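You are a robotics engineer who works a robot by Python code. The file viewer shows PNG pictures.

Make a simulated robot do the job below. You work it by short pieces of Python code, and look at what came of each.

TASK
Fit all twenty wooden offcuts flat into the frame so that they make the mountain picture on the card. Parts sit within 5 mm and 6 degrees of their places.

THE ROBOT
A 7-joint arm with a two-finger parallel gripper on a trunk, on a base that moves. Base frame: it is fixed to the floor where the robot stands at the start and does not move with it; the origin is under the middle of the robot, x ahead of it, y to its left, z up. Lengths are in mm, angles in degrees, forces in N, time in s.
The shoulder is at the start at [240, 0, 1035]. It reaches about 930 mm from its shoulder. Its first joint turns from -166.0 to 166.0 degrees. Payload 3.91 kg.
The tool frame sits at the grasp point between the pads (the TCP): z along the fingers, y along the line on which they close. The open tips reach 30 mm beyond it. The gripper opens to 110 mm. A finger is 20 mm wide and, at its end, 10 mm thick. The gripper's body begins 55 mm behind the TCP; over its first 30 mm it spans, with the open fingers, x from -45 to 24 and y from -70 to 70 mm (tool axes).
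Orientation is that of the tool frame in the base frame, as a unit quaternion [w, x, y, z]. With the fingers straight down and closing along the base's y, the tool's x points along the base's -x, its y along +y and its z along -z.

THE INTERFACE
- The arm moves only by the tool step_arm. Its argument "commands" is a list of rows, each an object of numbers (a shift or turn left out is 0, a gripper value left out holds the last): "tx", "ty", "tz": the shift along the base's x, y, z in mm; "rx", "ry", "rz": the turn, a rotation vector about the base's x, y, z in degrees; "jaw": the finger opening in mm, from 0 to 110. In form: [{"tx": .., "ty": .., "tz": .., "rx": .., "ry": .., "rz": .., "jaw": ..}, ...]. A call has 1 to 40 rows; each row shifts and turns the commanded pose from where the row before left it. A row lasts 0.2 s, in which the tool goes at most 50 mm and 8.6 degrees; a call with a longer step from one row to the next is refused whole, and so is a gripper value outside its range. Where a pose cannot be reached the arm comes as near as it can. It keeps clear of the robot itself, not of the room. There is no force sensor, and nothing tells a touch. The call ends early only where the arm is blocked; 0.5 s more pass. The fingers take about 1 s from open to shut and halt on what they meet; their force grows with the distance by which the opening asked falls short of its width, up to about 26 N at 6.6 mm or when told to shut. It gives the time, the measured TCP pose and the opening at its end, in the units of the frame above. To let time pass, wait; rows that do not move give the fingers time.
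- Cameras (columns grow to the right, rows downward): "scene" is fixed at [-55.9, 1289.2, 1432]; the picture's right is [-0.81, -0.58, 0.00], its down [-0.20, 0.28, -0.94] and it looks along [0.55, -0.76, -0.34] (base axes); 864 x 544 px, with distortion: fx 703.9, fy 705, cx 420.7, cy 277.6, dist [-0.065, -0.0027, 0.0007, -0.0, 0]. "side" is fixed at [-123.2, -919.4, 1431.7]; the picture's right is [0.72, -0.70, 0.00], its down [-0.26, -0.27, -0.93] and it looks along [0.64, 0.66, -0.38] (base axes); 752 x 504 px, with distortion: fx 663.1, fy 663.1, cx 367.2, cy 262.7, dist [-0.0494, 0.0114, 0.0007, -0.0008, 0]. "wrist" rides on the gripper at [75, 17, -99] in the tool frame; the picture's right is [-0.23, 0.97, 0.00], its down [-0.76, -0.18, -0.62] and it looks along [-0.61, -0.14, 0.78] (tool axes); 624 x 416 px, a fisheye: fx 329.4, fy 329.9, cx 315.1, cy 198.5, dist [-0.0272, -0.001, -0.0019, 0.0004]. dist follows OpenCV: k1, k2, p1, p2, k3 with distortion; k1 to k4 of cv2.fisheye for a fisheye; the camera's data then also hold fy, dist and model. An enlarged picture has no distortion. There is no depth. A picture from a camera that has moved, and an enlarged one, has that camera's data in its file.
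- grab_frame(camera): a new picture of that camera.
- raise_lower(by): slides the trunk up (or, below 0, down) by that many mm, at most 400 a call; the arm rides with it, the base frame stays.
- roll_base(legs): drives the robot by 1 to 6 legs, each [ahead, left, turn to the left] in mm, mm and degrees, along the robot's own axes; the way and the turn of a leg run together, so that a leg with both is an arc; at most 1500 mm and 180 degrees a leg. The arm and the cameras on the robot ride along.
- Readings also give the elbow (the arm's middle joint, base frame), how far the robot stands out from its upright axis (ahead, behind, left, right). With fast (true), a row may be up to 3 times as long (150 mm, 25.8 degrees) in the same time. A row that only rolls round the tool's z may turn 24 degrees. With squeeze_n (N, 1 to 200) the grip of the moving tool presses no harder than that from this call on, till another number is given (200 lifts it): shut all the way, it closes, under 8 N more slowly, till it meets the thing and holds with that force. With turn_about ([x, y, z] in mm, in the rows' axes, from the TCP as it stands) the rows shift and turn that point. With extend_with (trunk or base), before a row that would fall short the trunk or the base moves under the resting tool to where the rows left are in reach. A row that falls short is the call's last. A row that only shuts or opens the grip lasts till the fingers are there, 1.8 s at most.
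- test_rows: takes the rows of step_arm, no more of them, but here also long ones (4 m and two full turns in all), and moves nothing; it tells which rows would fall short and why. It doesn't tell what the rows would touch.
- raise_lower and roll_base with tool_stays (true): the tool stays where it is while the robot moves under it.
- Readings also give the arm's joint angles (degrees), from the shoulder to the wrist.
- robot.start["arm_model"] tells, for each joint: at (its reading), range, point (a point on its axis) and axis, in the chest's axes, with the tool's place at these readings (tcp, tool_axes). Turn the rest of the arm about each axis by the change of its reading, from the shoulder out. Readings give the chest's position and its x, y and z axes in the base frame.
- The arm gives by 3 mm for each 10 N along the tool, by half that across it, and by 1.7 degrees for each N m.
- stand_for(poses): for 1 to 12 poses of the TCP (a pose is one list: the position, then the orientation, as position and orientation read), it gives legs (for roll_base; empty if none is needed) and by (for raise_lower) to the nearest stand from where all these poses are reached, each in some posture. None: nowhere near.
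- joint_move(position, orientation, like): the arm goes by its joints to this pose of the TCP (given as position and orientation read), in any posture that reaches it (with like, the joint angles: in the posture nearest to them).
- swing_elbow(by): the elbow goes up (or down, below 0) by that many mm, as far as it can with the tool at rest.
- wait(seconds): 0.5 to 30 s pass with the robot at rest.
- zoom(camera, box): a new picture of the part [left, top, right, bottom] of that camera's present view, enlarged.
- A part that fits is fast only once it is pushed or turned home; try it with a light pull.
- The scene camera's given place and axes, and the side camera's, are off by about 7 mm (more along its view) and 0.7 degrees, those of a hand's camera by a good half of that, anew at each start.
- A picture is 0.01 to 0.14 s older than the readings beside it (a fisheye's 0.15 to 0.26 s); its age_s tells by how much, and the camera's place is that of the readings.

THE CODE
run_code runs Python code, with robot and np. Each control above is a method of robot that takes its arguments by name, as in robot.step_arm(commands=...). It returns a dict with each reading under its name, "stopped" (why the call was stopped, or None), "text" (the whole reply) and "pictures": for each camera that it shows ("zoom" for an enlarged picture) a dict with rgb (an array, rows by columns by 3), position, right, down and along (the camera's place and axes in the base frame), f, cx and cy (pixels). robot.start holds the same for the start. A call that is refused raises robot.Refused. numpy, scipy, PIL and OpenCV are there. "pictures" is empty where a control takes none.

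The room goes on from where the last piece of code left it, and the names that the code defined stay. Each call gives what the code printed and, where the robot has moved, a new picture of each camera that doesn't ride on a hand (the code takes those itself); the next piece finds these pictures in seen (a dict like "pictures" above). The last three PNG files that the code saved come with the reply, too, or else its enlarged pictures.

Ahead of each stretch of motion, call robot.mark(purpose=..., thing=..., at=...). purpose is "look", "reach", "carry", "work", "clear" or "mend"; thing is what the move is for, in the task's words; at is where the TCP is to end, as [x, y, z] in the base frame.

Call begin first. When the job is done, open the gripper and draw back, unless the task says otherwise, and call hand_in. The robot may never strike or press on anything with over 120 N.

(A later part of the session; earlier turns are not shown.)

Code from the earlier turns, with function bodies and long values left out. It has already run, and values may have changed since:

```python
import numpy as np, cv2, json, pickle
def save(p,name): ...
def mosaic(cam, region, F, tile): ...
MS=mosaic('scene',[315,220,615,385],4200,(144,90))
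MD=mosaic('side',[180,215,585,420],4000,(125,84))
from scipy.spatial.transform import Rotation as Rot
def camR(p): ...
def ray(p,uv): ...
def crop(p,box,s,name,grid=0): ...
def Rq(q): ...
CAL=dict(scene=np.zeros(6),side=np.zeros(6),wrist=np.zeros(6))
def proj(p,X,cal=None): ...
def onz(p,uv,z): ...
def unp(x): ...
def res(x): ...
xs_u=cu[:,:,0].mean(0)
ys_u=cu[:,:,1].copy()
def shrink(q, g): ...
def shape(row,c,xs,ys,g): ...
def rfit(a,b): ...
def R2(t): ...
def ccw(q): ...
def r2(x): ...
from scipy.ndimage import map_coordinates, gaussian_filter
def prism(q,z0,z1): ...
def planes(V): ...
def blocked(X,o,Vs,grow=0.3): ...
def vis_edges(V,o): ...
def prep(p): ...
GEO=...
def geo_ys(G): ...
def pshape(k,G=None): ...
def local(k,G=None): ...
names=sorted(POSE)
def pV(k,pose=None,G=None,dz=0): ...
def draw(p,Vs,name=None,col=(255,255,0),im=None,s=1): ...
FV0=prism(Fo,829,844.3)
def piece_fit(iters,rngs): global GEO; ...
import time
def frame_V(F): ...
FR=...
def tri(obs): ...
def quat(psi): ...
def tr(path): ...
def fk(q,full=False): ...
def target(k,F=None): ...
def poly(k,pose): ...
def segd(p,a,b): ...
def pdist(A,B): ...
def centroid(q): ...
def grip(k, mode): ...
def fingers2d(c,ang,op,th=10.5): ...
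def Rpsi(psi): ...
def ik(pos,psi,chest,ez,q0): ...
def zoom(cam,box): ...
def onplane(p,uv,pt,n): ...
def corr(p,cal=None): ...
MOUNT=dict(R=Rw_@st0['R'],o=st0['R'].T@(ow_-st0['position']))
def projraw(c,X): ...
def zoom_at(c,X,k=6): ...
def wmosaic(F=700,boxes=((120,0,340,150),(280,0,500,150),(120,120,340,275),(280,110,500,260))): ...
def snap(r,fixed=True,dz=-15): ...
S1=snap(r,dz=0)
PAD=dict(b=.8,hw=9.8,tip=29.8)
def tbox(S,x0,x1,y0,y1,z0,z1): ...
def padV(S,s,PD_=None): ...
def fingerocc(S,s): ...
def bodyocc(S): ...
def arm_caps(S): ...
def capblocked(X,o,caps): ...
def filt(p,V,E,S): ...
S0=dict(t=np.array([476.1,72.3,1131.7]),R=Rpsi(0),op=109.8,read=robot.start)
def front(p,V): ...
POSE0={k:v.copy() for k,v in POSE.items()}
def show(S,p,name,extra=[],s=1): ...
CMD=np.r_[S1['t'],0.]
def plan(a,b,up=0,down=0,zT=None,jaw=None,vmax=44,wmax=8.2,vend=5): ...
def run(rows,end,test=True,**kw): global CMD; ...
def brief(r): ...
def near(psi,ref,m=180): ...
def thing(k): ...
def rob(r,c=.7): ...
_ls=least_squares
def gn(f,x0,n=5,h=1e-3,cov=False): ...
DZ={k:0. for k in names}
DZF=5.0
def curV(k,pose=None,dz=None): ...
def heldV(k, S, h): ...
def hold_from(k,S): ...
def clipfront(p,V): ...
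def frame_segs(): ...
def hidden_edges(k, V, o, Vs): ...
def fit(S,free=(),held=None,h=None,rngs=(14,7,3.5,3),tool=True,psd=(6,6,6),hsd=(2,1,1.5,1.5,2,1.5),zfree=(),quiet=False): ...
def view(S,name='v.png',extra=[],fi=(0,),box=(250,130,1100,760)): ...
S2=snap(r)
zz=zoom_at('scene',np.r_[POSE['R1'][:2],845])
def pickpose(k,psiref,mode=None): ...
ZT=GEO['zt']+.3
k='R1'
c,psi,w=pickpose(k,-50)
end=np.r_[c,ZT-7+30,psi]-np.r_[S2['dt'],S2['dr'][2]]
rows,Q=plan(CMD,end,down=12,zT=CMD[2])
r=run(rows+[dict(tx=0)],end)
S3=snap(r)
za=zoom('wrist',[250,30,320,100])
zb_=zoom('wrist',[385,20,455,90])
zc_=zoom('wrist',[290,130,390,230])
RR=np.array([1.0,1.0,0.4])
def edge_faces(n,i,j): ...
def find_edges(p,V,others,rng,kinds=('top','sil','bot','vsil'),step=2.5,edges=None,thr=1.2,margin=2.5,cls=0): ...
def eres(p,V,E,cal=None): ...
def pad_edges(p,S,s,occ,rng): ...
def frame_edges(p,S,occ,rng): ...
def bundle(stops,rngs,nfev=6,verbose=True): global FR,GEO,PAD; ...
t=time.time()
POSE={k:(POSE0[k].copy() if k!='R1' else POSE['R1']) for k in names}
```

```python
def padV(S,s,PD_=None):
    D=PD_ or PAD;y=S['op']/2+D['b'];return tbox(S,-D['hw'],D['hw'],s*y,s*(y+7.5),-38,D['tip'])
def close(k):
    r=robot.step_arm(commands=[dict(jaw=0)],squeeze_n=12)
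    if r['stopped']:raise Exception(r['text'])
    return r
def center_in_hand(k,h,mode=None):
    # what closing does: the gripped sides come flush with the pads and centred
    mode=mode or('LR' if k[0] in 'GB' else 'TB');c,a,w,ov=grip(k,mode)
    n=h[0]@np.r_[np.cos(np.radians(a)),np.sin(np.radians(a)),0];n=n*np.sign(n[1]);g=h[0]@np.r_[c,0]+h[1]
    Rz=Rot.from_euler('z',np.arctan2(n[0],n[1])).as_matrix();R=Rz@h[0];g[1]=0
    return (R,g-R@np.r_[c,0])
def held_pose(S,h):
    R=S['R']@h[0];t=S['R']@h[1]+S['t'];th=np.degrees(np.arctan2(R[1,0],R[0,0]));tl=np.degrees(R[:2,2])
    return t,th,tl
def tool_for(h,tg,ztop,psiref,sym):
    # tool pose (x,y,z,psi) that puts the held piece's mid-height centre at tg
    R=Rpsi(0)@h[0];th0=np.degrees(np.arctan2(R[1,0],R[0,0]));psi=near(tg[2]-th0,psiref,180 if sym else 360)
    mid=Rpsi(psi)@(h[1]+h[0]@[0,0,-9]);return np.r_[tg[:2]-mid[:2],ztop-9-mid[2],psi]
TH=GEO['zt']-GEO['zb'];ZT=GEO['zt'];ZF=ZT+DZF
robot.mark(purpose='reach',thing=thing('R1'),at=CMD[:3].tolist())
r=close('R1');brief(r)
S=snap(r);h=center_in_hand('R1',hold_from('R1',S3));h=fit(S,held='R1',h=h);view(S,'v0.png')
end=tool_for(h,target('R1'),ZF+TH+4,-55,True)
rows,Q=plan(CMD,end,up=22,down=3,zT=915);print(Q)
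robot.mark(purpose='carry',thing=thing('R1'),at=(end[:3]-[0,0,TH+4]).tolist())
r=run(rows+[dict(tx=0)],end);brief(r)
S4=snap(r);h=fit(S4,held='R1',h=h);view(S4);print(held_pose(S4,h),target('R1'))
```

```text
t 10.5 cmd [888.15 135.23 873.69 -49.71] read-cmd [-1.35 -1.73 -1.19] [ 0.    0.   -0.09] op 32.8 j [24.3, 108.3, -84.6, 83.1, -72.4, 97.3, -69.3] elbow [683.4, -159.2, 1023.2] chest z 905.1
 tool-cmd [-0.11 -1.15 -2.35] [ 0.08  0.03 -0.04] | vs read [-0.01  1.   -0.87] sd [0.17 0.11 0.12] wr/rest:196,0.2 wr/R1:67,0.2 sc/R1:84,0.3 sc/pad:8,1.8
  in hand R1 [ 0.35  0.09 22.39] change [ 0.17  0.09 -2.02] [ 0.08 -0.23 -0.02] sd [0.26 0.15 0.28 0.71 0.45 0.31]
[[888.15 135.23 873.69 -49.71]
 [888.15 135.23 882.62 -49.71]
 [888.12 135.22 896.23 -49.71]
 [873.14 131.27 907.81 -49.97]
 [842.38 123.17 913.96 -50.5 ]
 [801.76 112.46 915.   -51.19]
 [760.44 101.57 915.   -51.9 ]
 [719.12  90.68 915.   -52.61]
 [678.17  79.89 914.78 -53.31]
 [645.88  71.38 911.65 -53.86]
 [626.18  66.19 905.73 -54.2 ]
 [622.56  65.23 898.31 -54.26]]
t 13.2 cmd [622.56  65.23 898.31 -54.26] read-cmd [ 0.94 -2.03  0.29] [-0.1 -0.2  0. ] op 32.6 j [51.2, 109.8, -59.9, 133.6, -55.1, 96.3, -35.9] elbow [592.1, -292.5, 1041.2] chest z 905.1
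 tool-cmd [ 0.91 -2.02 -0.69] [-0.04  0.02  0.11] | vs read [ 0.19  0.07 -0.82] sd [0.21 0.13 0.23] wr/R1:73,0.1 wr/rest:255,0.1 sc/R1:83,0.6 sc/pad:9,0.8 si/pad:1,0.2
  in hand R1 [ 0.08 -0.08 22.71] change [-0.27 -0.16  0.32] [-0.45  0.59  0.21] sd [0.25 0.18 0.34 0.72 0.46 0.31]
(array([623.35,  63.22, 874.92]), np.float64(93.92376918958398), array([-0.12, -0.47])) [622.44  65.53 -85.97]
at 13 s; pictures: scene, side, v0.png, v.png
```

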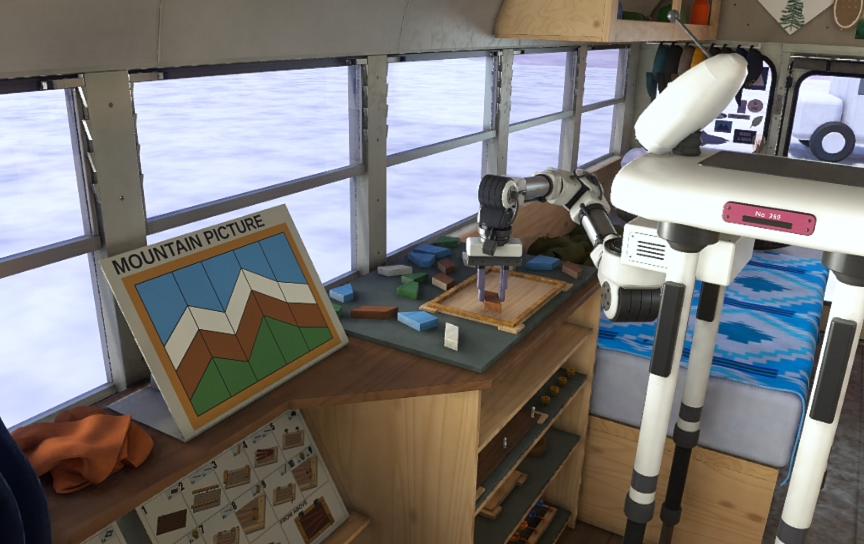

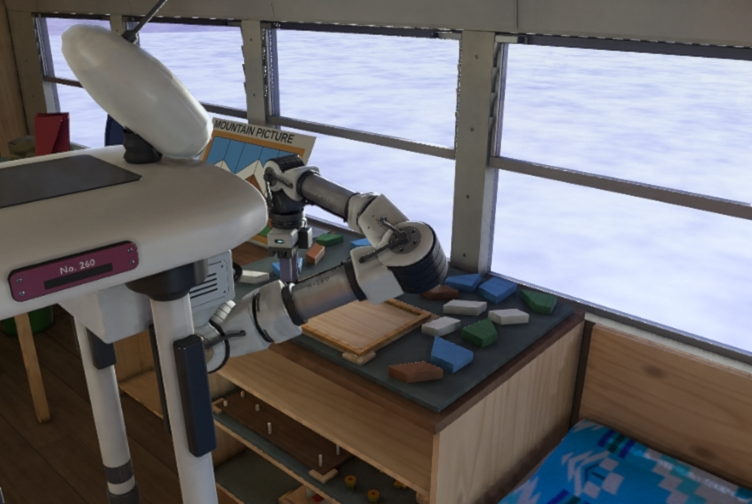

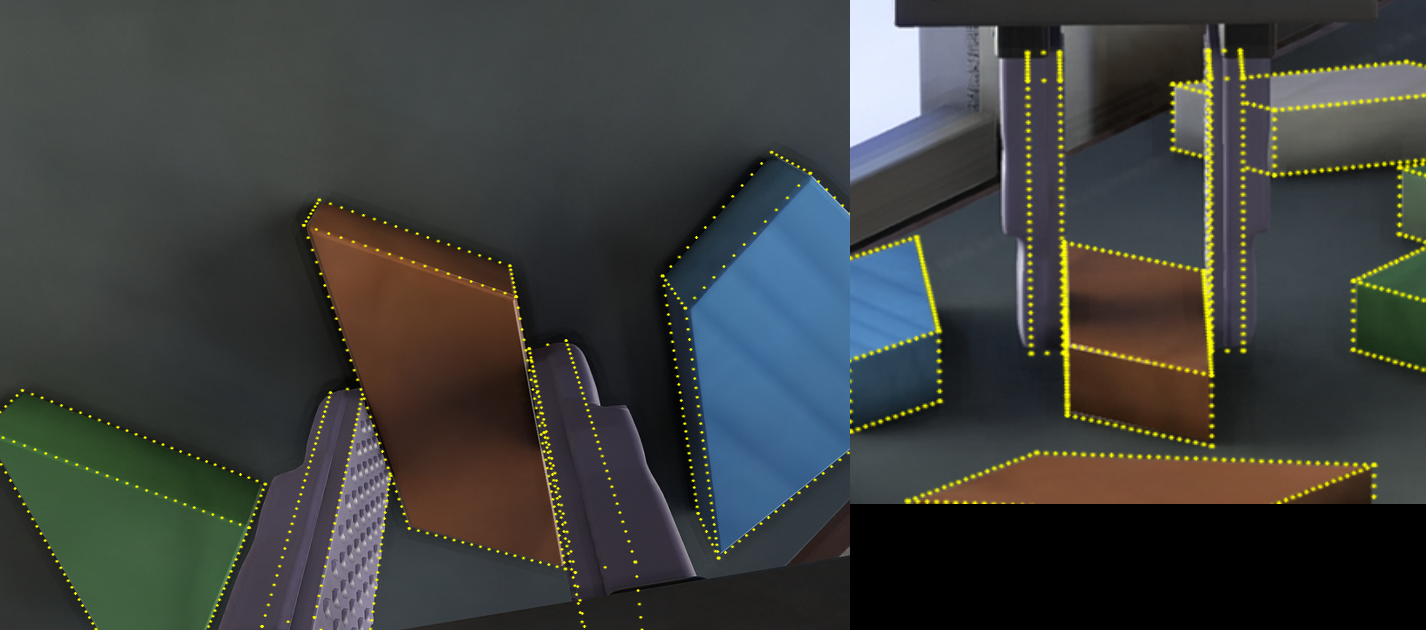

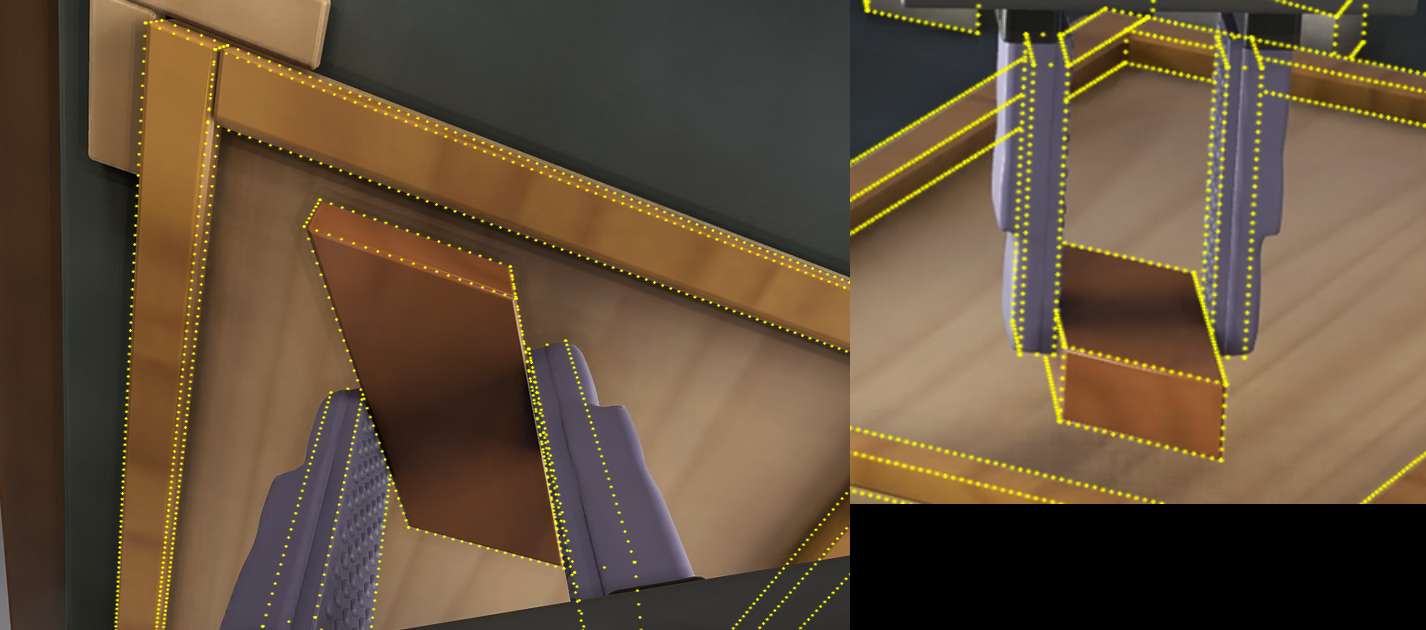

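```python
S3c=S
r=robot.wait(seconds=.5);brief(r)
S4=snap(r);h=fit(S4,held='R1',h=h);print(held_pose(S4,h),target('R1'))
def frame_segs(F=None):
    out=[]
    cx,cy,th,W,H,rw,zr,zf=FR if F is None else F;R=R2(np.radians(th));c=np.array([cx,cy])
    def box(u0,u1,v0,v1):return prism(np.array([[u0,v0],[u1,v0],[u1,v1],[u0,v1]])@R.T+c,zf,zr)
    us=np.linspace(-W/2,W/2,7);vs=np.linspace(-H/2,H/2,5)
    for a,b in zip(us[:-1],us[1:]):out+=[(box(a,b,-H/2-rw,-H/2),(0,2)),(box(a,b,H/2,H/2+rw),(0,2))]
    for a,b in zip(vs[:-1],vs[1:]):out+=[(box(-W/2-rw,-W/2,a,b),(1,3)),(box(W/2,W/2+rw,a,b),(1,3))]
    return out
def seg_edges(p,S,occ,rng,maxd=1e9):
    out=[];o=corr(p)[1];FV=frame_V(FR)
    for a,(V,ee) in enumerate(frame_segs()):
        if not front(p,V) or (S is not None and np.linalg.norm(V.mean(0)-S['t'])>maxd):continue
        ed=[e for e in vis_edges(V,o) if e[2] in('top','sil') and e[0] in ee]
        if not ed:continue
        own=(a%2) if a<12 else 2+a%2
        E=filt(p,V,find_edges(p,V,[U for U in occ if np.linalg.norm(U.mean(0)-V.mean(0))<130 or p['cam']=='wrist']+[FV[b] for b in range(4) if b!=own],rng,edges=ed,margin=1.5,step=3,cls=1),S)
        if len(E):out.append((a,V,E))
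    return out
def bundle(stops,rngs,nfev=6,verbose=True):
    global GEO,FR,PAD
    for rng in rngs:
        Vs={k:pV(k,POSE0[k]) for k in names};ob=[]
        for p,S in [(MS,None),(MD,None)]+[(p,S) for S in stops for p in S['ims']]:
            on=names if S is None else S['on']
            occ=[] if S is None else fingerocc(S,1)+fingerocc(S,-1)+([] if p['cam']=='wrist' else bodyocc(S))+S.get('occ',[])
            if S is None or p['cam']=='wrist':
                for k in on:
                    if (k=='G2' and p is MS) or not front(p,Vs[k]):continue
                    E=filt(p,Vs[k],find_edges(p,Vs[k],[Vs[a] for a in on if a!=k and np.linalg.norm(POSE0[a][:2]-POSE0[k][:2])<160]+[FV0]+occ,rng,step=4),S)
                    if len(E):ob.append((p,k,S,E))
                for a,V,E in seg_edges(p,S,[Vs[k] for k in on if front(p,Vs[k])]+occ,rng):ob.append((p,a,S,E))
            if S is not None:
                for s in(1,-1):
                    E=pad_edges(p,S,s,S.get('occ',[]),rng)
                    if len(E):ob.append((p,('pad',s),S,E))
        M0=dict(MOUNT);SS=[(S['t'].copy(),S['R'].copy()) for S in stops]
        x0=np.r_[GEO['xs'][1:],GEO['ridge'],GEO['tw'],GEO['tb'],GEO['H'],GEO['g'],GEO['zt'],GEO['zb'],CAL['scene'],CAL['side'],np.concatenate([POSE0[k] for k in names]),FR[:7],PAD['b'],PAD['hw'],np.zeros(6+6*len(stops)),RR[:2]]
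        def un(x):
            G=dict(xs=np.r_[0,x[0:5]],ridge=x[5:11],tw=x[11],tb=x[12],H=x[13],g=x[14],zt=x[15],zb=x[16]);RR[:2]=x[-2:]
            cal=dict(scene=x[17:23],side=x[23:29],wrist=CAL['wrist']);F=np.r_[x[89:96],x[95]-9];pd=dict(b=x[96],hw=x[97],tip=30.)
            MOUNT['R']=Rot.from_rotvec(np.radians(x[98:101])).as_matrix()@M0['R'];MOUNT['o']=M0['o']+x[101:104]
            for i,S in enumerate(stops):
                d=x[104+6*i:110+6*i];S['t']=SS[i][0]+d[:3];S['R']=Rot.from_rotvec(np.radians(d[3:])).as_matrix()@SS[i][1]
            return G,cal,x[29:89].reshape(-1,3),F,pd
        def f(x,parts=False):
            G,cal,po,F,pd=un(x);V={k:pV(k,po[i],G) for i,k in enumerate(names)};V.update(enumerate([a for a,b in frame_segs(F)]))
            r=[eres(p,padV(S,k[1],pd) if isinstance(k,tuple) else V[k],E,cal) for p,k,S,E in ob]
            if parts:return r
            r=[rob(np.concatenate(r),max(1.,rng/3))/2.0]
            r+=[x[17:20]/.5,x[20:23]/6,x[23:26]/.5,x[26:29]/6,[(pd['b']-.8)/.2,(pd['hw']-10)/.15],(x[-2:]-1)/.2]
            for S in stops:r+=[(S['t']-S['t0'])/S.get('sd',.6),Rot.from_matrix(S['R']@S['R0'].T).as_rotvec(degrees=True)/.12]
            ys=geo_ys(G);r+=[(G['xs']-xs_u*G['xs'][-1])/.15,((ys-ys_u*G['H'])[1:4].ravel())/.3]
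            return np.concatenate(r)
        s=gn(f,x0,nfev)
        G,cal,po,FR,PAD=un(s);GEO=G;CAL.update(cal)
        for i,k in enumerate(names):POSE0[k]=po[i].copy()
    rr=f(s,True);print('cost',(f(s)**2).sum())
    for i,S in enumerate(stops):
        print('stop',i,S['t']-S['t0'],Rot.from_matrix(S['R']@S['R0'].T).as_rotvec(degrees=True),[(p['cam'],len(q),np.median(np.abs(q)).round(2).item()) for p in S['ims'] for q in [np.concatenate([np.zeros(1)]+[a/o[3][:,7] for a,o in zip(rr,ob) if o[0] is p])]])
    print({k:np.round(v,2) for k,v in GEO.items()},CAL,FR,PAD,MOUNT['o'],RR,sep='\n')
for S_ in(S3c,S4):S_['ims']=[S_['w']]+S_['fix'];S_['on']=S2['on'];S_['occ']=[heldV('R1',S_,S_['h'])]
S1f={**S1,'t':S1['t'].copy(),'ims':S1['fix']};S1['ims']=[S1['w']];S1['sd']=3.
STOPS=[S0,S1,S1f,S2,S3c,S4]
t=time.time();bundle(STOPS,[6,4,3],nfev=8);print(time.time()-t)
POSE={k:(POSE0[k].copy() if k!='R1' else POSE['R1']) for k in names}
h=fit(S4,held='R1',h=h);print(held_pose(S4,h),target('R1'))
```

```text
t 13.7 cmd [622.56  65.23 898.31 -54.26] read-cmd [ 1.14 -2.03  0.29] [-0.05 -0.1   0.  ] op 32.6 j [51.2, 109.8, -59.9, 133.6, -55.1, 96.3, -36.0] elbow [592.1, -292.5, 1041.2] chest z 905.1
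 tool-cmd [ 1.49 -1.71 -1.12] [ 0.02 -0.03  0.17] | vs read [ 0.6   0.35 -1.29] sd [0.22 0.13 0.24] wr/R1:67,0.3 wr/rest:255,0.1 sc/R1:82,1.1 sc/pad:9,1.8 si/pad:1,0.1
  in hand R1 [ 0.38 -0.03 22.19] change [ 0.3   0.05 -0.52] [ 0.23 -0.05 -0.14] sd [0.27 0.18 0.34 0.86 0.46 0.37]
(array([623.82,  63.82, 875.  ]), np.float64(94.12927029768288), array([-0.02, -0.35])) [622.44  65.53 -85.97]
cost 316.12842002030675
stop 0 [-0.21 -0.28  0.51] [-0.01  0.09  0.13] [('wrist', 380, 0.63), ('wrist', 427, 0.48), ('scene', 155, 0.29), ('side', 133, 0.52)]
stop 1 [-0.66 -0.3   1.21] [ 0.08 -0.23  0.18] [('wrist', 777, 0.21)]
stop 2 [ 0.11 -0.25  0.49] [ 0.05 -0.04  0.27] [('scene', 153, 0.27), ('side', 151, 0.25)]
stop 3 [-0.31 -0.39 -0.43] [0.02 0.01 0.07] [('wrist', 275, 0.47), ('scene', 9, 0.87), ('side', 1, 0.0)]
stop 4 [ 0.01  0.61 -0.01] [ 0.03 -0.02  0.07] [('wrist', 195, 0.21), ('scene', 11, 0.48), ('side', 1, 0.0)]
stop 5 [ 0.43  0.37 -0.47] [0.05 0.03 0.04] [('wrist', 329, 0.7), ('scene', 9, 0.53), ('side', 2, 0.22)]
{'xs': array([  0.  ,  58.43, 108.73, 168.97, 221.24, 277.37]), 'ridge': array([ 96.76, 132.89, 104.84, 152.98, 114.81,  92.76]), 'tw': np.float64(34.36), 'tb': np.float64(40.26), 'H': np.float64(181.13), 'g': np.float64(0.51), 'zt': np.float64(849.5), 'zb': np.float64(831.8)}
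{'scene': array([ 0.02, -0.47,  0.79,  3.19,  7.38,  3.17]), 'side': array([ 0.22, -0.12,  0.23,  4.51,  3.25,  5.73]), 'wrist': array([ 0.22,  0.29,  0.1 , -0.42,  4.27, -0.52])}
[659.96 -41.8  -86.05 278.83 182.87  12.53 845.85 836.85]
{'b': np.float64(0.8990718233667243), 'hw': np.float64(9.947355422397168), 'tip': 30.0}
[  70.68   15.8  -103.7 ]
[0.76 1.44 0.4 ]
14.030660629272461
 tool-cmd [ 1.03 -1.8  -0.1 ] [ 0.   -0.09  0.08] | vs read [ 0.14  0.26 -0.27] sd [0.21 0.13 0.22] wr/R1:67,0.3 wr/rest:255,0.2 sc/R1:84,0.8 sc/pad:9,0.3 si/pad:1,1.1
  in hand R1 [ 0.12 -0.11 22.88] change [-0.26 -0.08  0.7 ] [0.15 0.06 0.08] sd [0.26 0.17 0.33 0.82 0.46 0.34]
(array([623.47,  63.46, 875.33]), np.float64(93.95249402630483), array([ 0.09, -0.3 ])) [622.26  65.33 -86.05]
at 14 s; pictures: scene, side, 147_zoom.png, 148_zoom.png, 149_zoom.png
```

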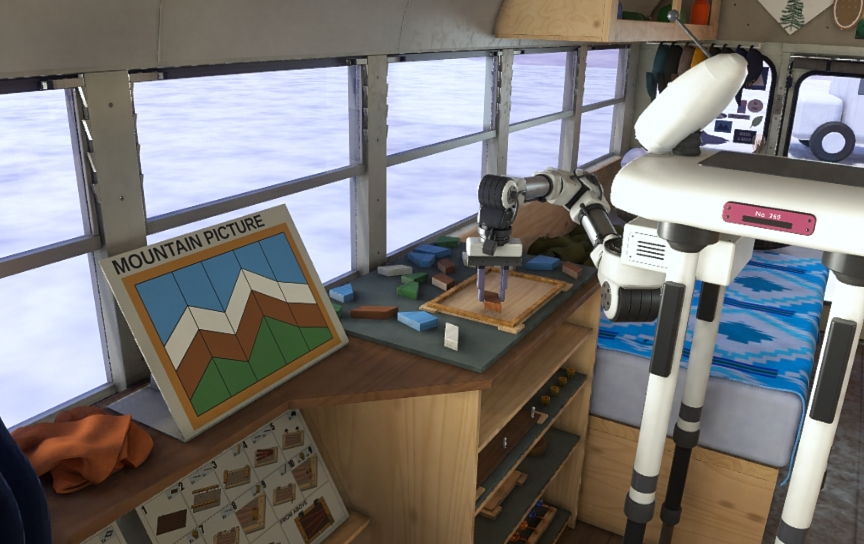

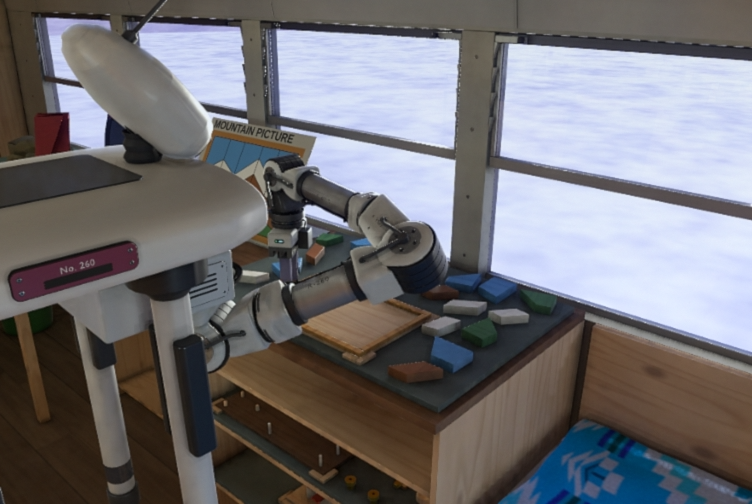

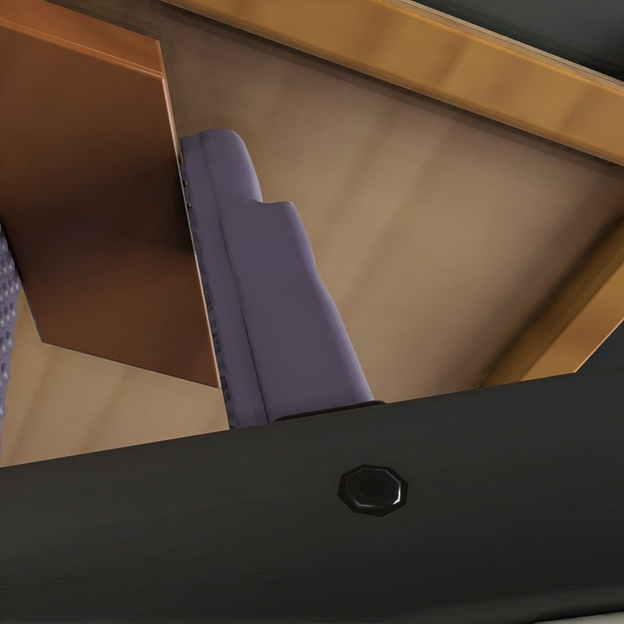

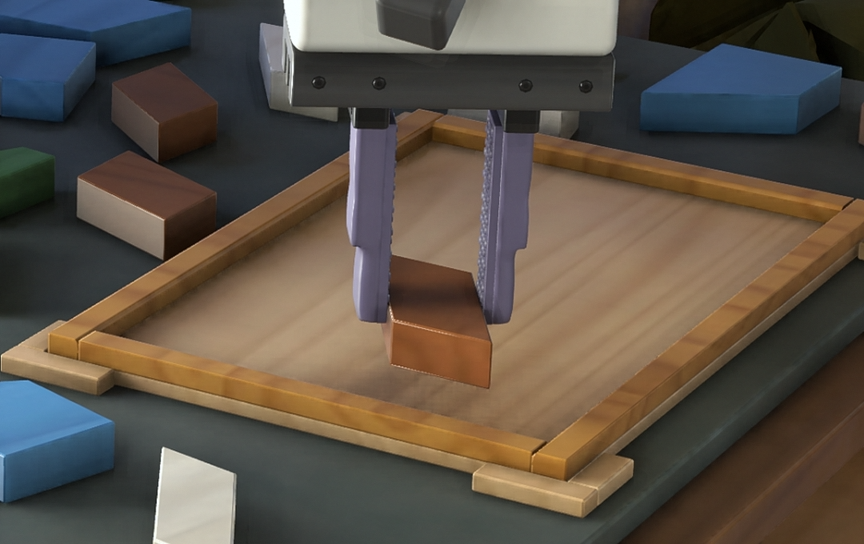

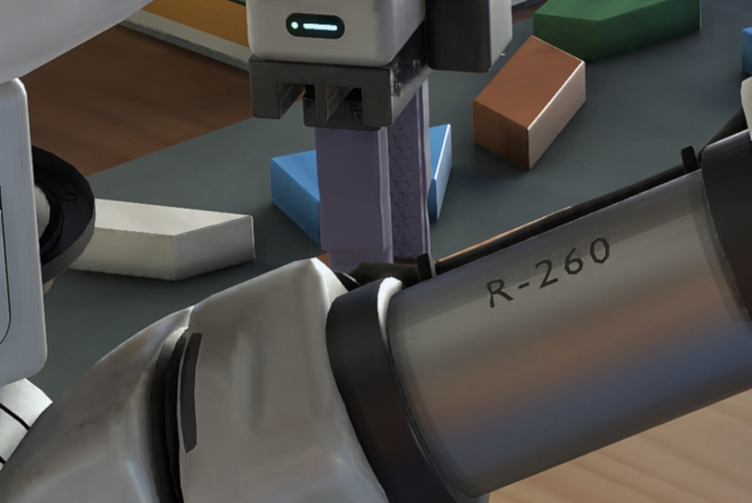

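```python
TH=GEO['zt']-GEO['zb'];ZT=GEO['zt'];ZF=ZT+DZF
FIN=np.array([279.3,183.2])
PLACED=[]
def flip_near(k,pose):
    # parallelograms look the same turned by half a turn
    p=np.array(pose,float);p[2]=near(p[2],FR[2],180 if k[0] in 'WR' else 360);return p
def gaps(po):
    R=R2(-np.radians(FR[2]));Q={k:(poly(k,po[k])-FR[:2])@R.T for k in po};out={}
    def gap(A,ia,B,ib):
        a0,a1=A[ia],A[(ia+1)%4];d=(a1-a0)/np.linalg.norm(a1-a0);n=np.array([d[1],-d[0]])
        return np.array([(B[ib]-a0)@n,(B[(ib+1)%4]-a0)@n])
    for k in po:
        r_,c='GRWB'.index(k[0]),int(k[1]);q=Q[k]
        if c==1:out[k,'wallL']=q[[0,3],0]+FIN[0]/2
        if c==5:out[k,'wallR']=FIN[0]/2-q[[1,2],0]
        if r_==0:out[k,'wallB']=q[[0,1],1]+FIN[1]/2
        if r_==3:out[k,'wallT']=FIN[1]/2-q[[2,3],1]
        n=k[0]+str(c+1)
        if n in po:out[k,n]=gap(q,1,Q[n],3)
        if r_<3 and 'GRWB'[r_+1]+k[1] in po:n='GRWB'[r_+1]+k[1];out[k,n]=gap(q,2,Q[n],0)
    return out
def layout():
    fr=[k for k in names if k not in PLACED];nom={k:target(k) for k in names}
    def po(x):
        d={k:flip_near(k,POSE[k]) for k in PLACED};d.update({k:nom[k]+x[3*i:3*i+3] for i,k in enumerate(fr)});return d
    def f(x):
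        g=gaps(po(x));return np.r_[np.concatenate([np.exp(-(v-1)/.8) for a,v in g.items()]),x*np.tile([.12,.12,.4],len(fr))]
    x=_ls(f,np.zeros(3*len(fr))).x;return po(x)
def mygaps(k,po):return {(b if a==k else a):np.round(v,1).tolist() for (a,b),v in gaps(po).items() if k in(a,b)}
LAY=layout();print({k:(LAY[k]-target(k)).round(2).tolist() for k in('G1','R1','W1','B1','R3')},mygaps('R1',LAY))
SETTLE=[dict(tx=0.)]*3
def piece_mid(S,h):
    R=S['R']@h[0];m=S['R']@(h[1]+h[0]@[0,0,-TH/2])+S['t'];return m,np.degrees(np.arctan2(R[1,0],R[0,0]))
def corrected(k,S,h,tg,ztop):
    m,th=piece_mid(S,h);dth=near(tg[2]-th,0,180 if k[0] in 'WR' else 360)
    arm=R2(np.radians(dth))@(m[:2]-S['t'][:2]);t=tg[:2]-arm
    return CMD+np.r_[t-S['t'][:2],ztop-TH/2-m[2],dth]
def descend_rows(end,first=3.):
    d=end-CMD;n=max(2,int(np.ceil((-d[2]-first)/7)));w=np.linspace(1.3,.6,n);w/=w.sum()
    rows=[dict(tx=float(d[0]),ty=float(d[1]),tz=-first,rz=float(d[3]))]+[dict(tz=float((d[2]+first)*a)) for a in w]
    return rows
end=corrected('R1',S4,h,LAY['R1'],ZF+.2);print(end-CMD)
r=run(descend_rows(end)+SETTLE,end);brief(r)
S5=snap(r);h=fit(S5,held='R1',h=h);m,th=piece_mid(S5,h);print(m+[0,0,TH/2-ZF],th,LAY['R1']);view(S5)
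```

```text
{'G1': [-0.32, 0.19, 0.12], 'R1': [-0.13, 0.28, 0.18], 'W1': [0.12, 0.29, 0.18], 'B1': [0.28, 0.42, 0.05], 'R3': [-0.1, -0.03, 0.17]} {'G1': [1.1, 1.2], 'wallL': [1.3, 1.2], 'R2': [1.3, 1.2], 'W1': [1.2, 1.2]}
[ -1.32   2.11 -20.63   0.18]
t 15.2 cmd [621.23  67.34 877.68 -54.08] read-cmd [-0.43 -2.54  3.72] [-0.1  -0.2  -0.17] op 32.5 j [50.8, 109.1, -62.1, 135.5, -57.1, 94.5, -34.9] elbow [597.8, -292.1, 1036.4] chest z 905.1
 tool-cmd [ 0.35 -1.77  2.91] [-0.03 -0.14 -0.14] | vs read [ 0.32 -0.38 -0.09] sd [0.21 0.16 0.46] wr/R1:58,0.5 wr/rest:193,0.2 sc/R1:65,0.6 sc/pad:8,1.0
  in hand R1 [ 0.08 -0.28 22.11] change [-0.04 -0.17 -0.78] [-1.11  3.9  -0.13] sd [0.54 0.25 0.63 0.84 0.57 0.4 ]
[621.15  66.09   4.  ] 94.00915563335072 [622.13  65.61 -85.87]
at 15 s; pictures: scene, side, v.png
```

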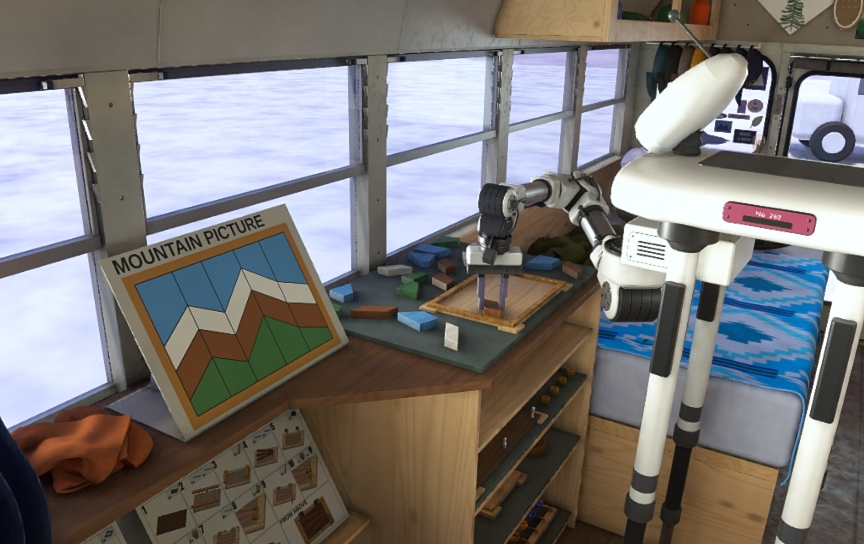

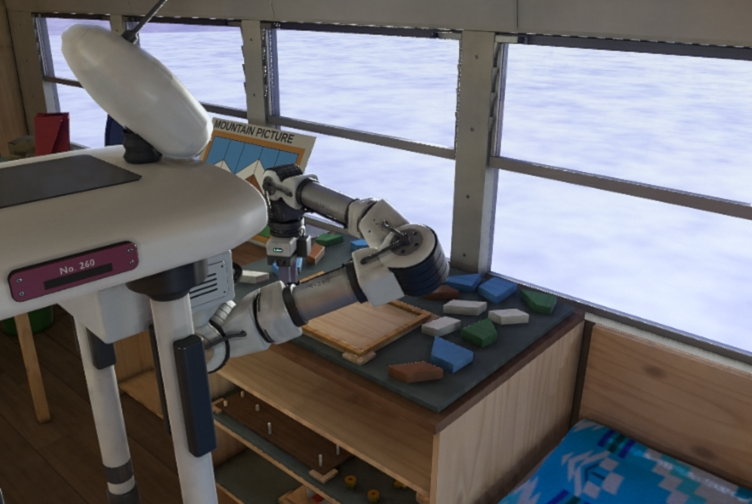

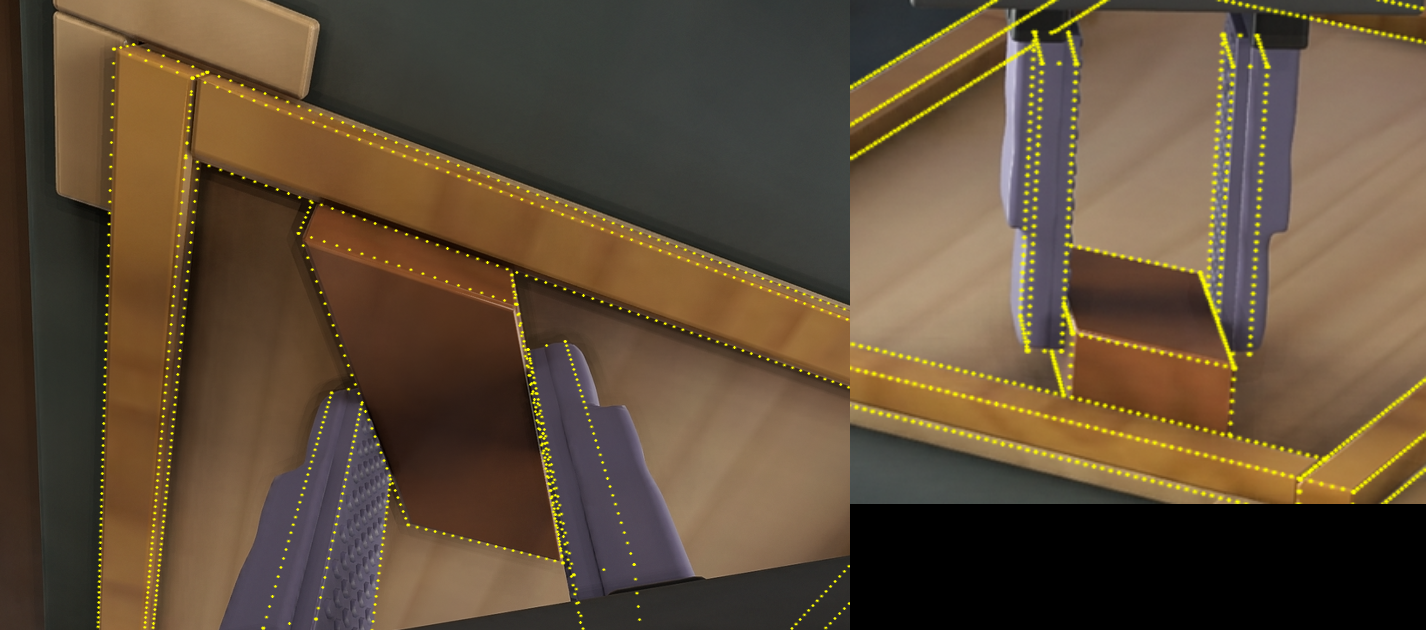

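```python
h=fit(S5,held='R1',h=h,hsd=(3,1,3,4,8,3),rngs=(12,8,5,3));m,th=piece_mid(S5,h)
def infr(X):
    X=np.atleast_2d(X);return np.c_[(X[:,:2]-FR[:2])@R2(np.radians(FR[2])),X[:,2]-(ZF-TH)]
print(infr(heldV('R1',S5,h)),FIN/2)
print('before',infr(heldV('R1',S4,S4['h'])))
za=zoom('wrist',[240,10,380,120]);za['stop']=S5;save(za,'a1.png');draw(za,[heldV('R1',S5,h)]+[V for V,e in frame_segs() if front(za,V)],'a2.png')
```

```text
tool-cmd [ 0.33 -1.77  2.89] [-0.04 -0.15 -0.13] | vs read [ 0.3  -0.38 -0.1 ] sd [0.21 0.16 0.47] wr/R1:59,0.3 wr/rest:193,0.2 sc/R1:65,0.6 sc/pad:6,1.0
  in hand R1 [-0.03 -0.2  21.56] change [-0.1   0.08 -0.55] [-0.37  1.13  0.32] sd [0.57 0.26 0.63 0.88 0.57 0.46]
[[ -80.93    6.13   18.64]
 [-138.19  -29.09   24.83]
 [-138.29  -68.15   25.79]
 [ -81.03  -32.93   19.6 ]
 [ -82.57    5.7     1.02]
 [-139.83  -29.52    7.21]
 [-139.93  -68.58    8.17]
 [ -82.67  -33.36    1.98]] [139.65  91.6 ]
before [[ -78.82    8.13   38.34]
 [-136.23  -27.38   38.69]
 [-136.23  -66.45   38.73]
 [ -78.82  -30.94   38.39]
 [ -78.91    8.11   20.64]
 [-136.33  -27.4    20.98]
 [-136.33  -66.47   21.03]
 [ -78.91  -30.96   20.68]]
at 15 s; pictures: a1.png, a2.png
```

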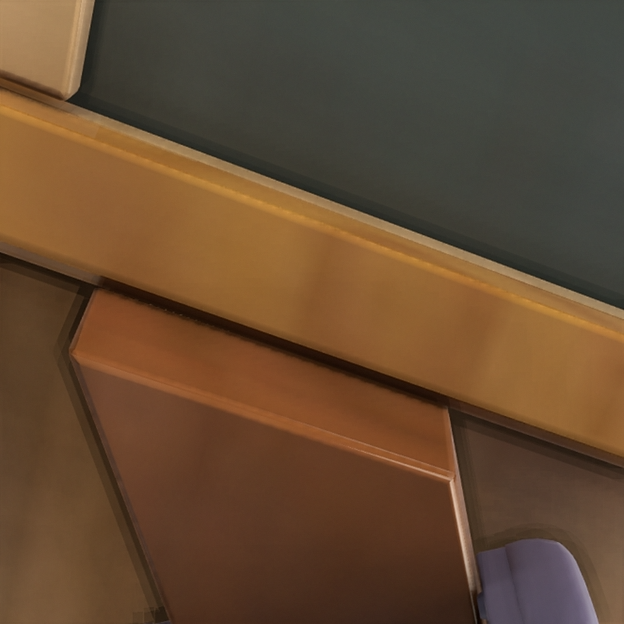

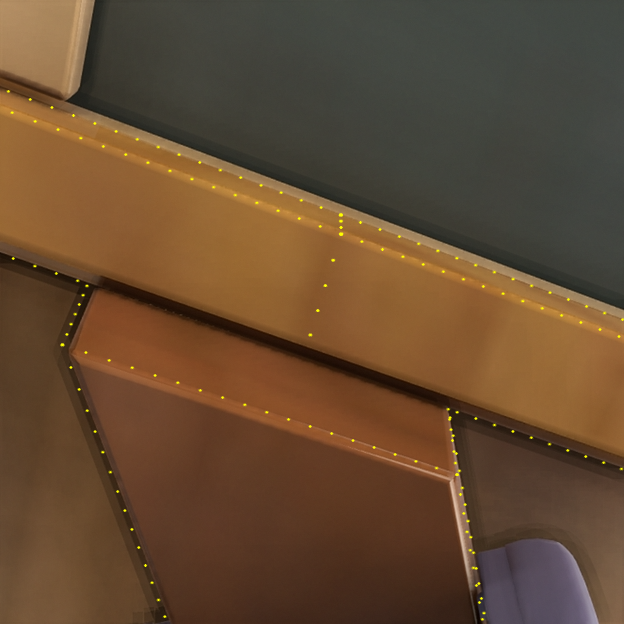

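```python
U=R2(np.radians(FR[2]))[:,0];Vv=R2(np.radians(FR[2]))[:,1]
robot.mark(purpose='mend',thing=thing('R1'),at=(CMD[:3]+np.r_[3.5*U,3]).tolist())
rows=[dict(tz=4.5),dict(tx=float(3.5*U[0]),ty=float(3.5*U[1])),dict(tz=-1.5)]
end=CMD+np.r_[3.5*U,3,0]
r=run(rows+SETTLE,end);brief(r)
S6=snap(r);h=fit(S6,held='R1',h=h,hsd=(3,1,3,4,8,3));print(infr(heldV('R1',S6,h)));view(S6)
```

```text
t 16.5 cmd [621.48  63.85 880.68 -54.08] read-cmd [-0.38 -0.25 -0.48] [-0.05 -0.1  -0.17] op 32.5 j [51.2, 108.9, -61.9, 135.6, -57.0, 94.7, -35.2] elbow [593.2, -293.6, 1036.8] chest z 905.1
 tool-cmd [ 0.25 -0.96  0.02] [ 0.08 -0.07 -0.09] | vs read [ 0.12 -0.44  0.78] sd [0.21 0.14 0.42] wr/R1:73,0.2 wr/rest:206,0.1 sc/R1:67,0.3 sc/pad:8,0.4
  in hand R1 [-0.58 -0.12 21.97] change [-0.56  0.08  0.41] [-0.09 -1.6  -0.42] sd [0.28 0.26 0.5  0.88 0.59 0.41]
[[ -78.1     6.71   19.51]
 [-135.18  -29.06   23.99]
 [-134.97  -68.13   24.36]
 [ -77.9   -32.36   19.88]
 [ -79.38    6.53    1.85]
 [-136.46  -29.23    6.33]
 [-136.25  -68.3     6.71]
 [ -79.17  -32.54    2.23]]
at 17 s; pictures: scene, side, v.png
```

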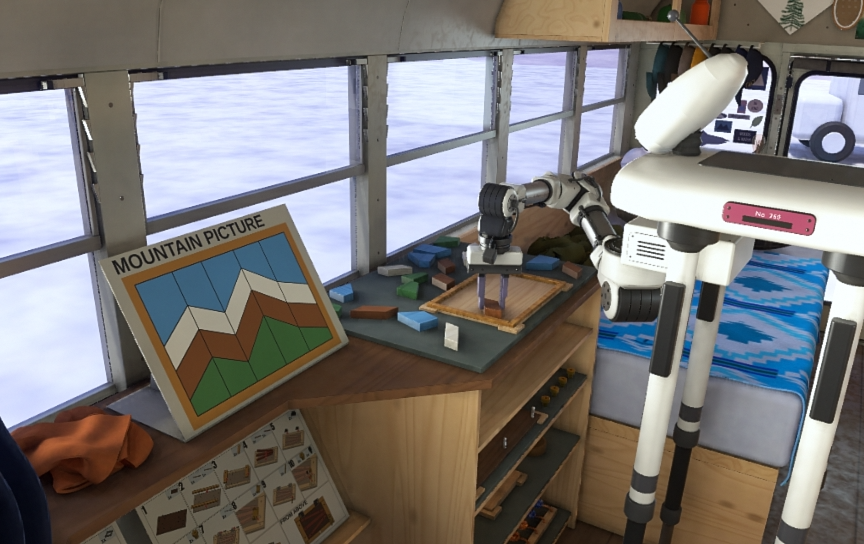

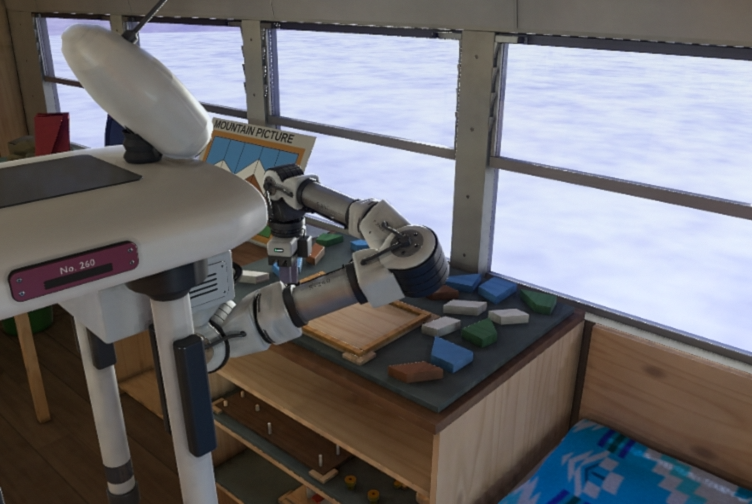

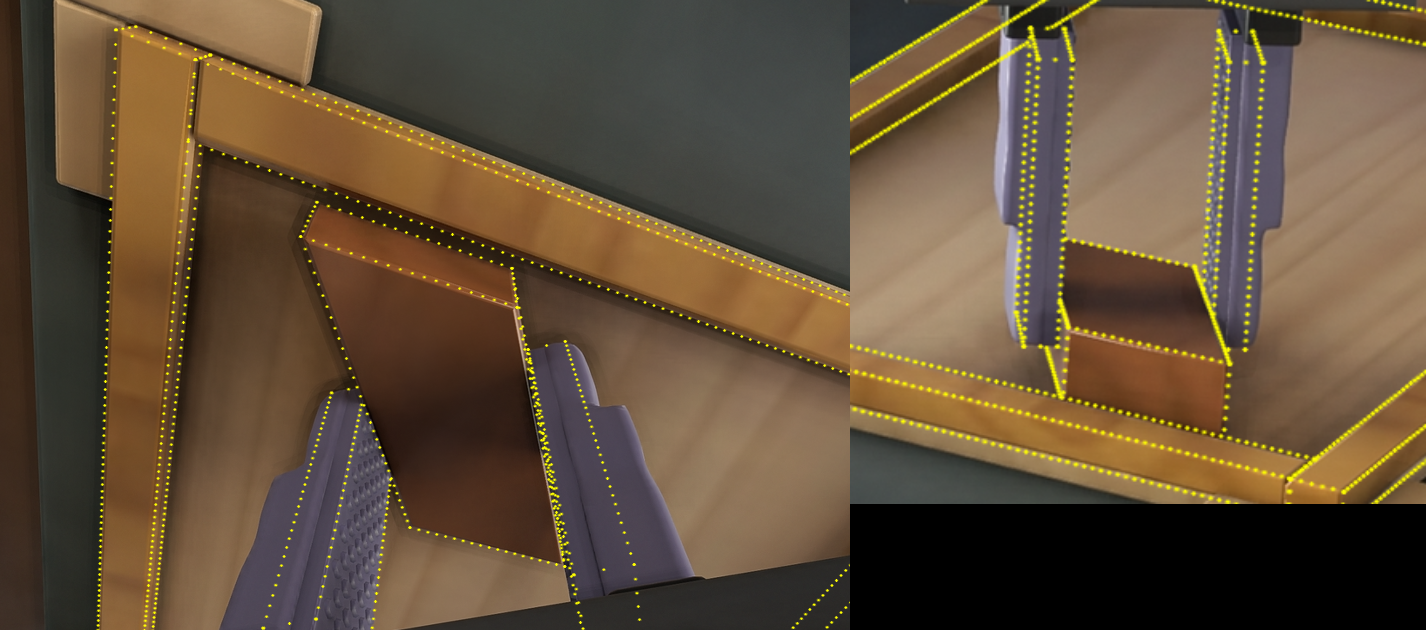

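```python
bc=heldV('R1',S6,h)[4:].mean(0);m,th=piece_mid(S6,h)
d=LAY['R1'][:2]-bc[:2];dth=near(LAY['R1'][2]-th,0);print(d,dth)
robot.mark(purpose='carry',thing=thing('R1'),at=(CMD[:3]+np.r_[d,-3.2]).tolist())
end=CMD+np.r_[d,-3.2,dth]
r=run([dict(tx=float(d[0]),ty=float(d[1]),tz=-1.,rz=float(dth)),dict(tz=-2.2)],end)
robot.mark(purpose='clear',thing=thing('R1'),at=CMD[:3].tolist())
def release(k,extra=6.):
    w=grip(k,'LR' if k[0] in 'GB' else 'TB')[2]
    r=robot.step_arm(commands=[dict(jaw=float(w+extra))])
    if r['stopped']:raise Exception(r['text'])
    return r
r=release('R1');brief(r)
POSE['R1']=np.r_[LAY['R1'][:2],th+dth];DZ['R1']=DZF
S7=snap(r);fit(S7,free=['R1'],zfree=['R1']);view(S7);print(POSE['R1']-LAY['R1'])
```

```text
[0.41 1.98] -0.0831288623253954
t 18.1 cmd [621.88  65.83 877.48 -54.17] read-cmd [ 0.02  0.27 -0.68] [-0.26 -0.25 -0.09] op 39.4 j [50.8, 108.9, -62.5, 135.8, -57.5, 94.3, -34.9] elbow [598.3, -293.6, 1038.0] chest z 905.1
 tool-cmd [ 0.3  -0.83  0.82] [-0.09 -0.15  0.01] | vs read [ 0.16 -0.45  1.86] sd [0.19 0.15 0.41] wr/R1:95,0.7 wr/rest:203,0.2 sc/R1:85,0.4 sc/pad:9,2.0
  R1 [622.93  62.71  94.57] moved [ 0.8  -2.9   0.44] sd [0.25 0.26 0.25] [-0.62 -1.14  0.95]
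[  0.8   -2.9  180.44]
at 18 s; pictures: scene, side, v.png
```

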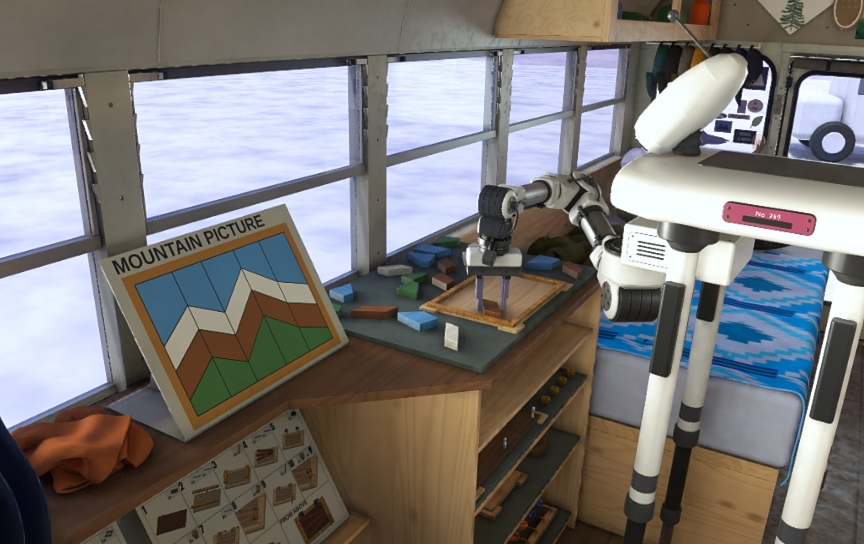

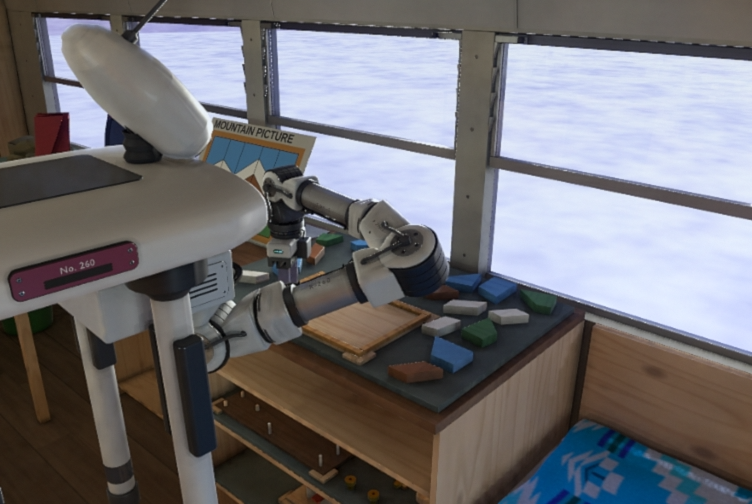

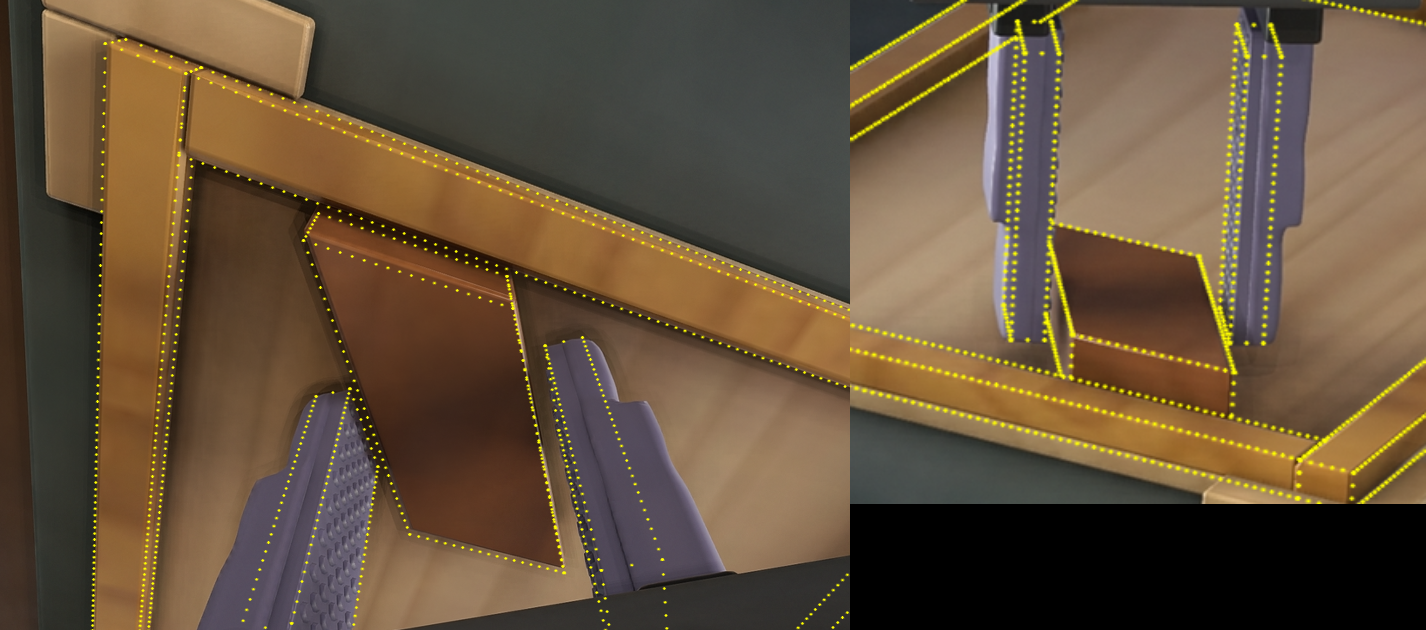

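```python
r=robot.wait(seconds=.5)
S7=snap(r);POSE['R1']=np.r_[LAY['R1'][:2],94.1];fit(S7,free=['R1']);view(S7);print(POSE['R1']-LAY['R1'],infr(curV('R1'))[:4])
za=zoom('wrist',[240,10,380,120]);za['stop']=S7;draw(za,[curV('R1')]+[V for V,e in frame_segs() if front(za,V)],'a2.png')
```

```text
tool-cmd [ 0.15 -0.91  0.49] [-0.03 -0.14  0.01] | vs read [ 0.01 -0.56  1.4 ] sd [0.2  0.15 0.44] wr/R1:111,0.5 wr/rest:203,0.2 sc/R1:84,0.4 sc/pad:9,1.0
  R1 [623.14  62.79  94.48] moved [ 1.01 -2.83  0.38] sd [0.2  0.19 0.24] 
[  1.01  -2.83 180.35] [[ -78.51    8.02   17.7 ]
 [-135.6   -28.02   17.7 ]
 [-135.24  -67.09   17.7 ]
 [ -78.15  -31.06   17.7 ]]
at 19 s; pictures: scene, side, v.png, a2.png
```

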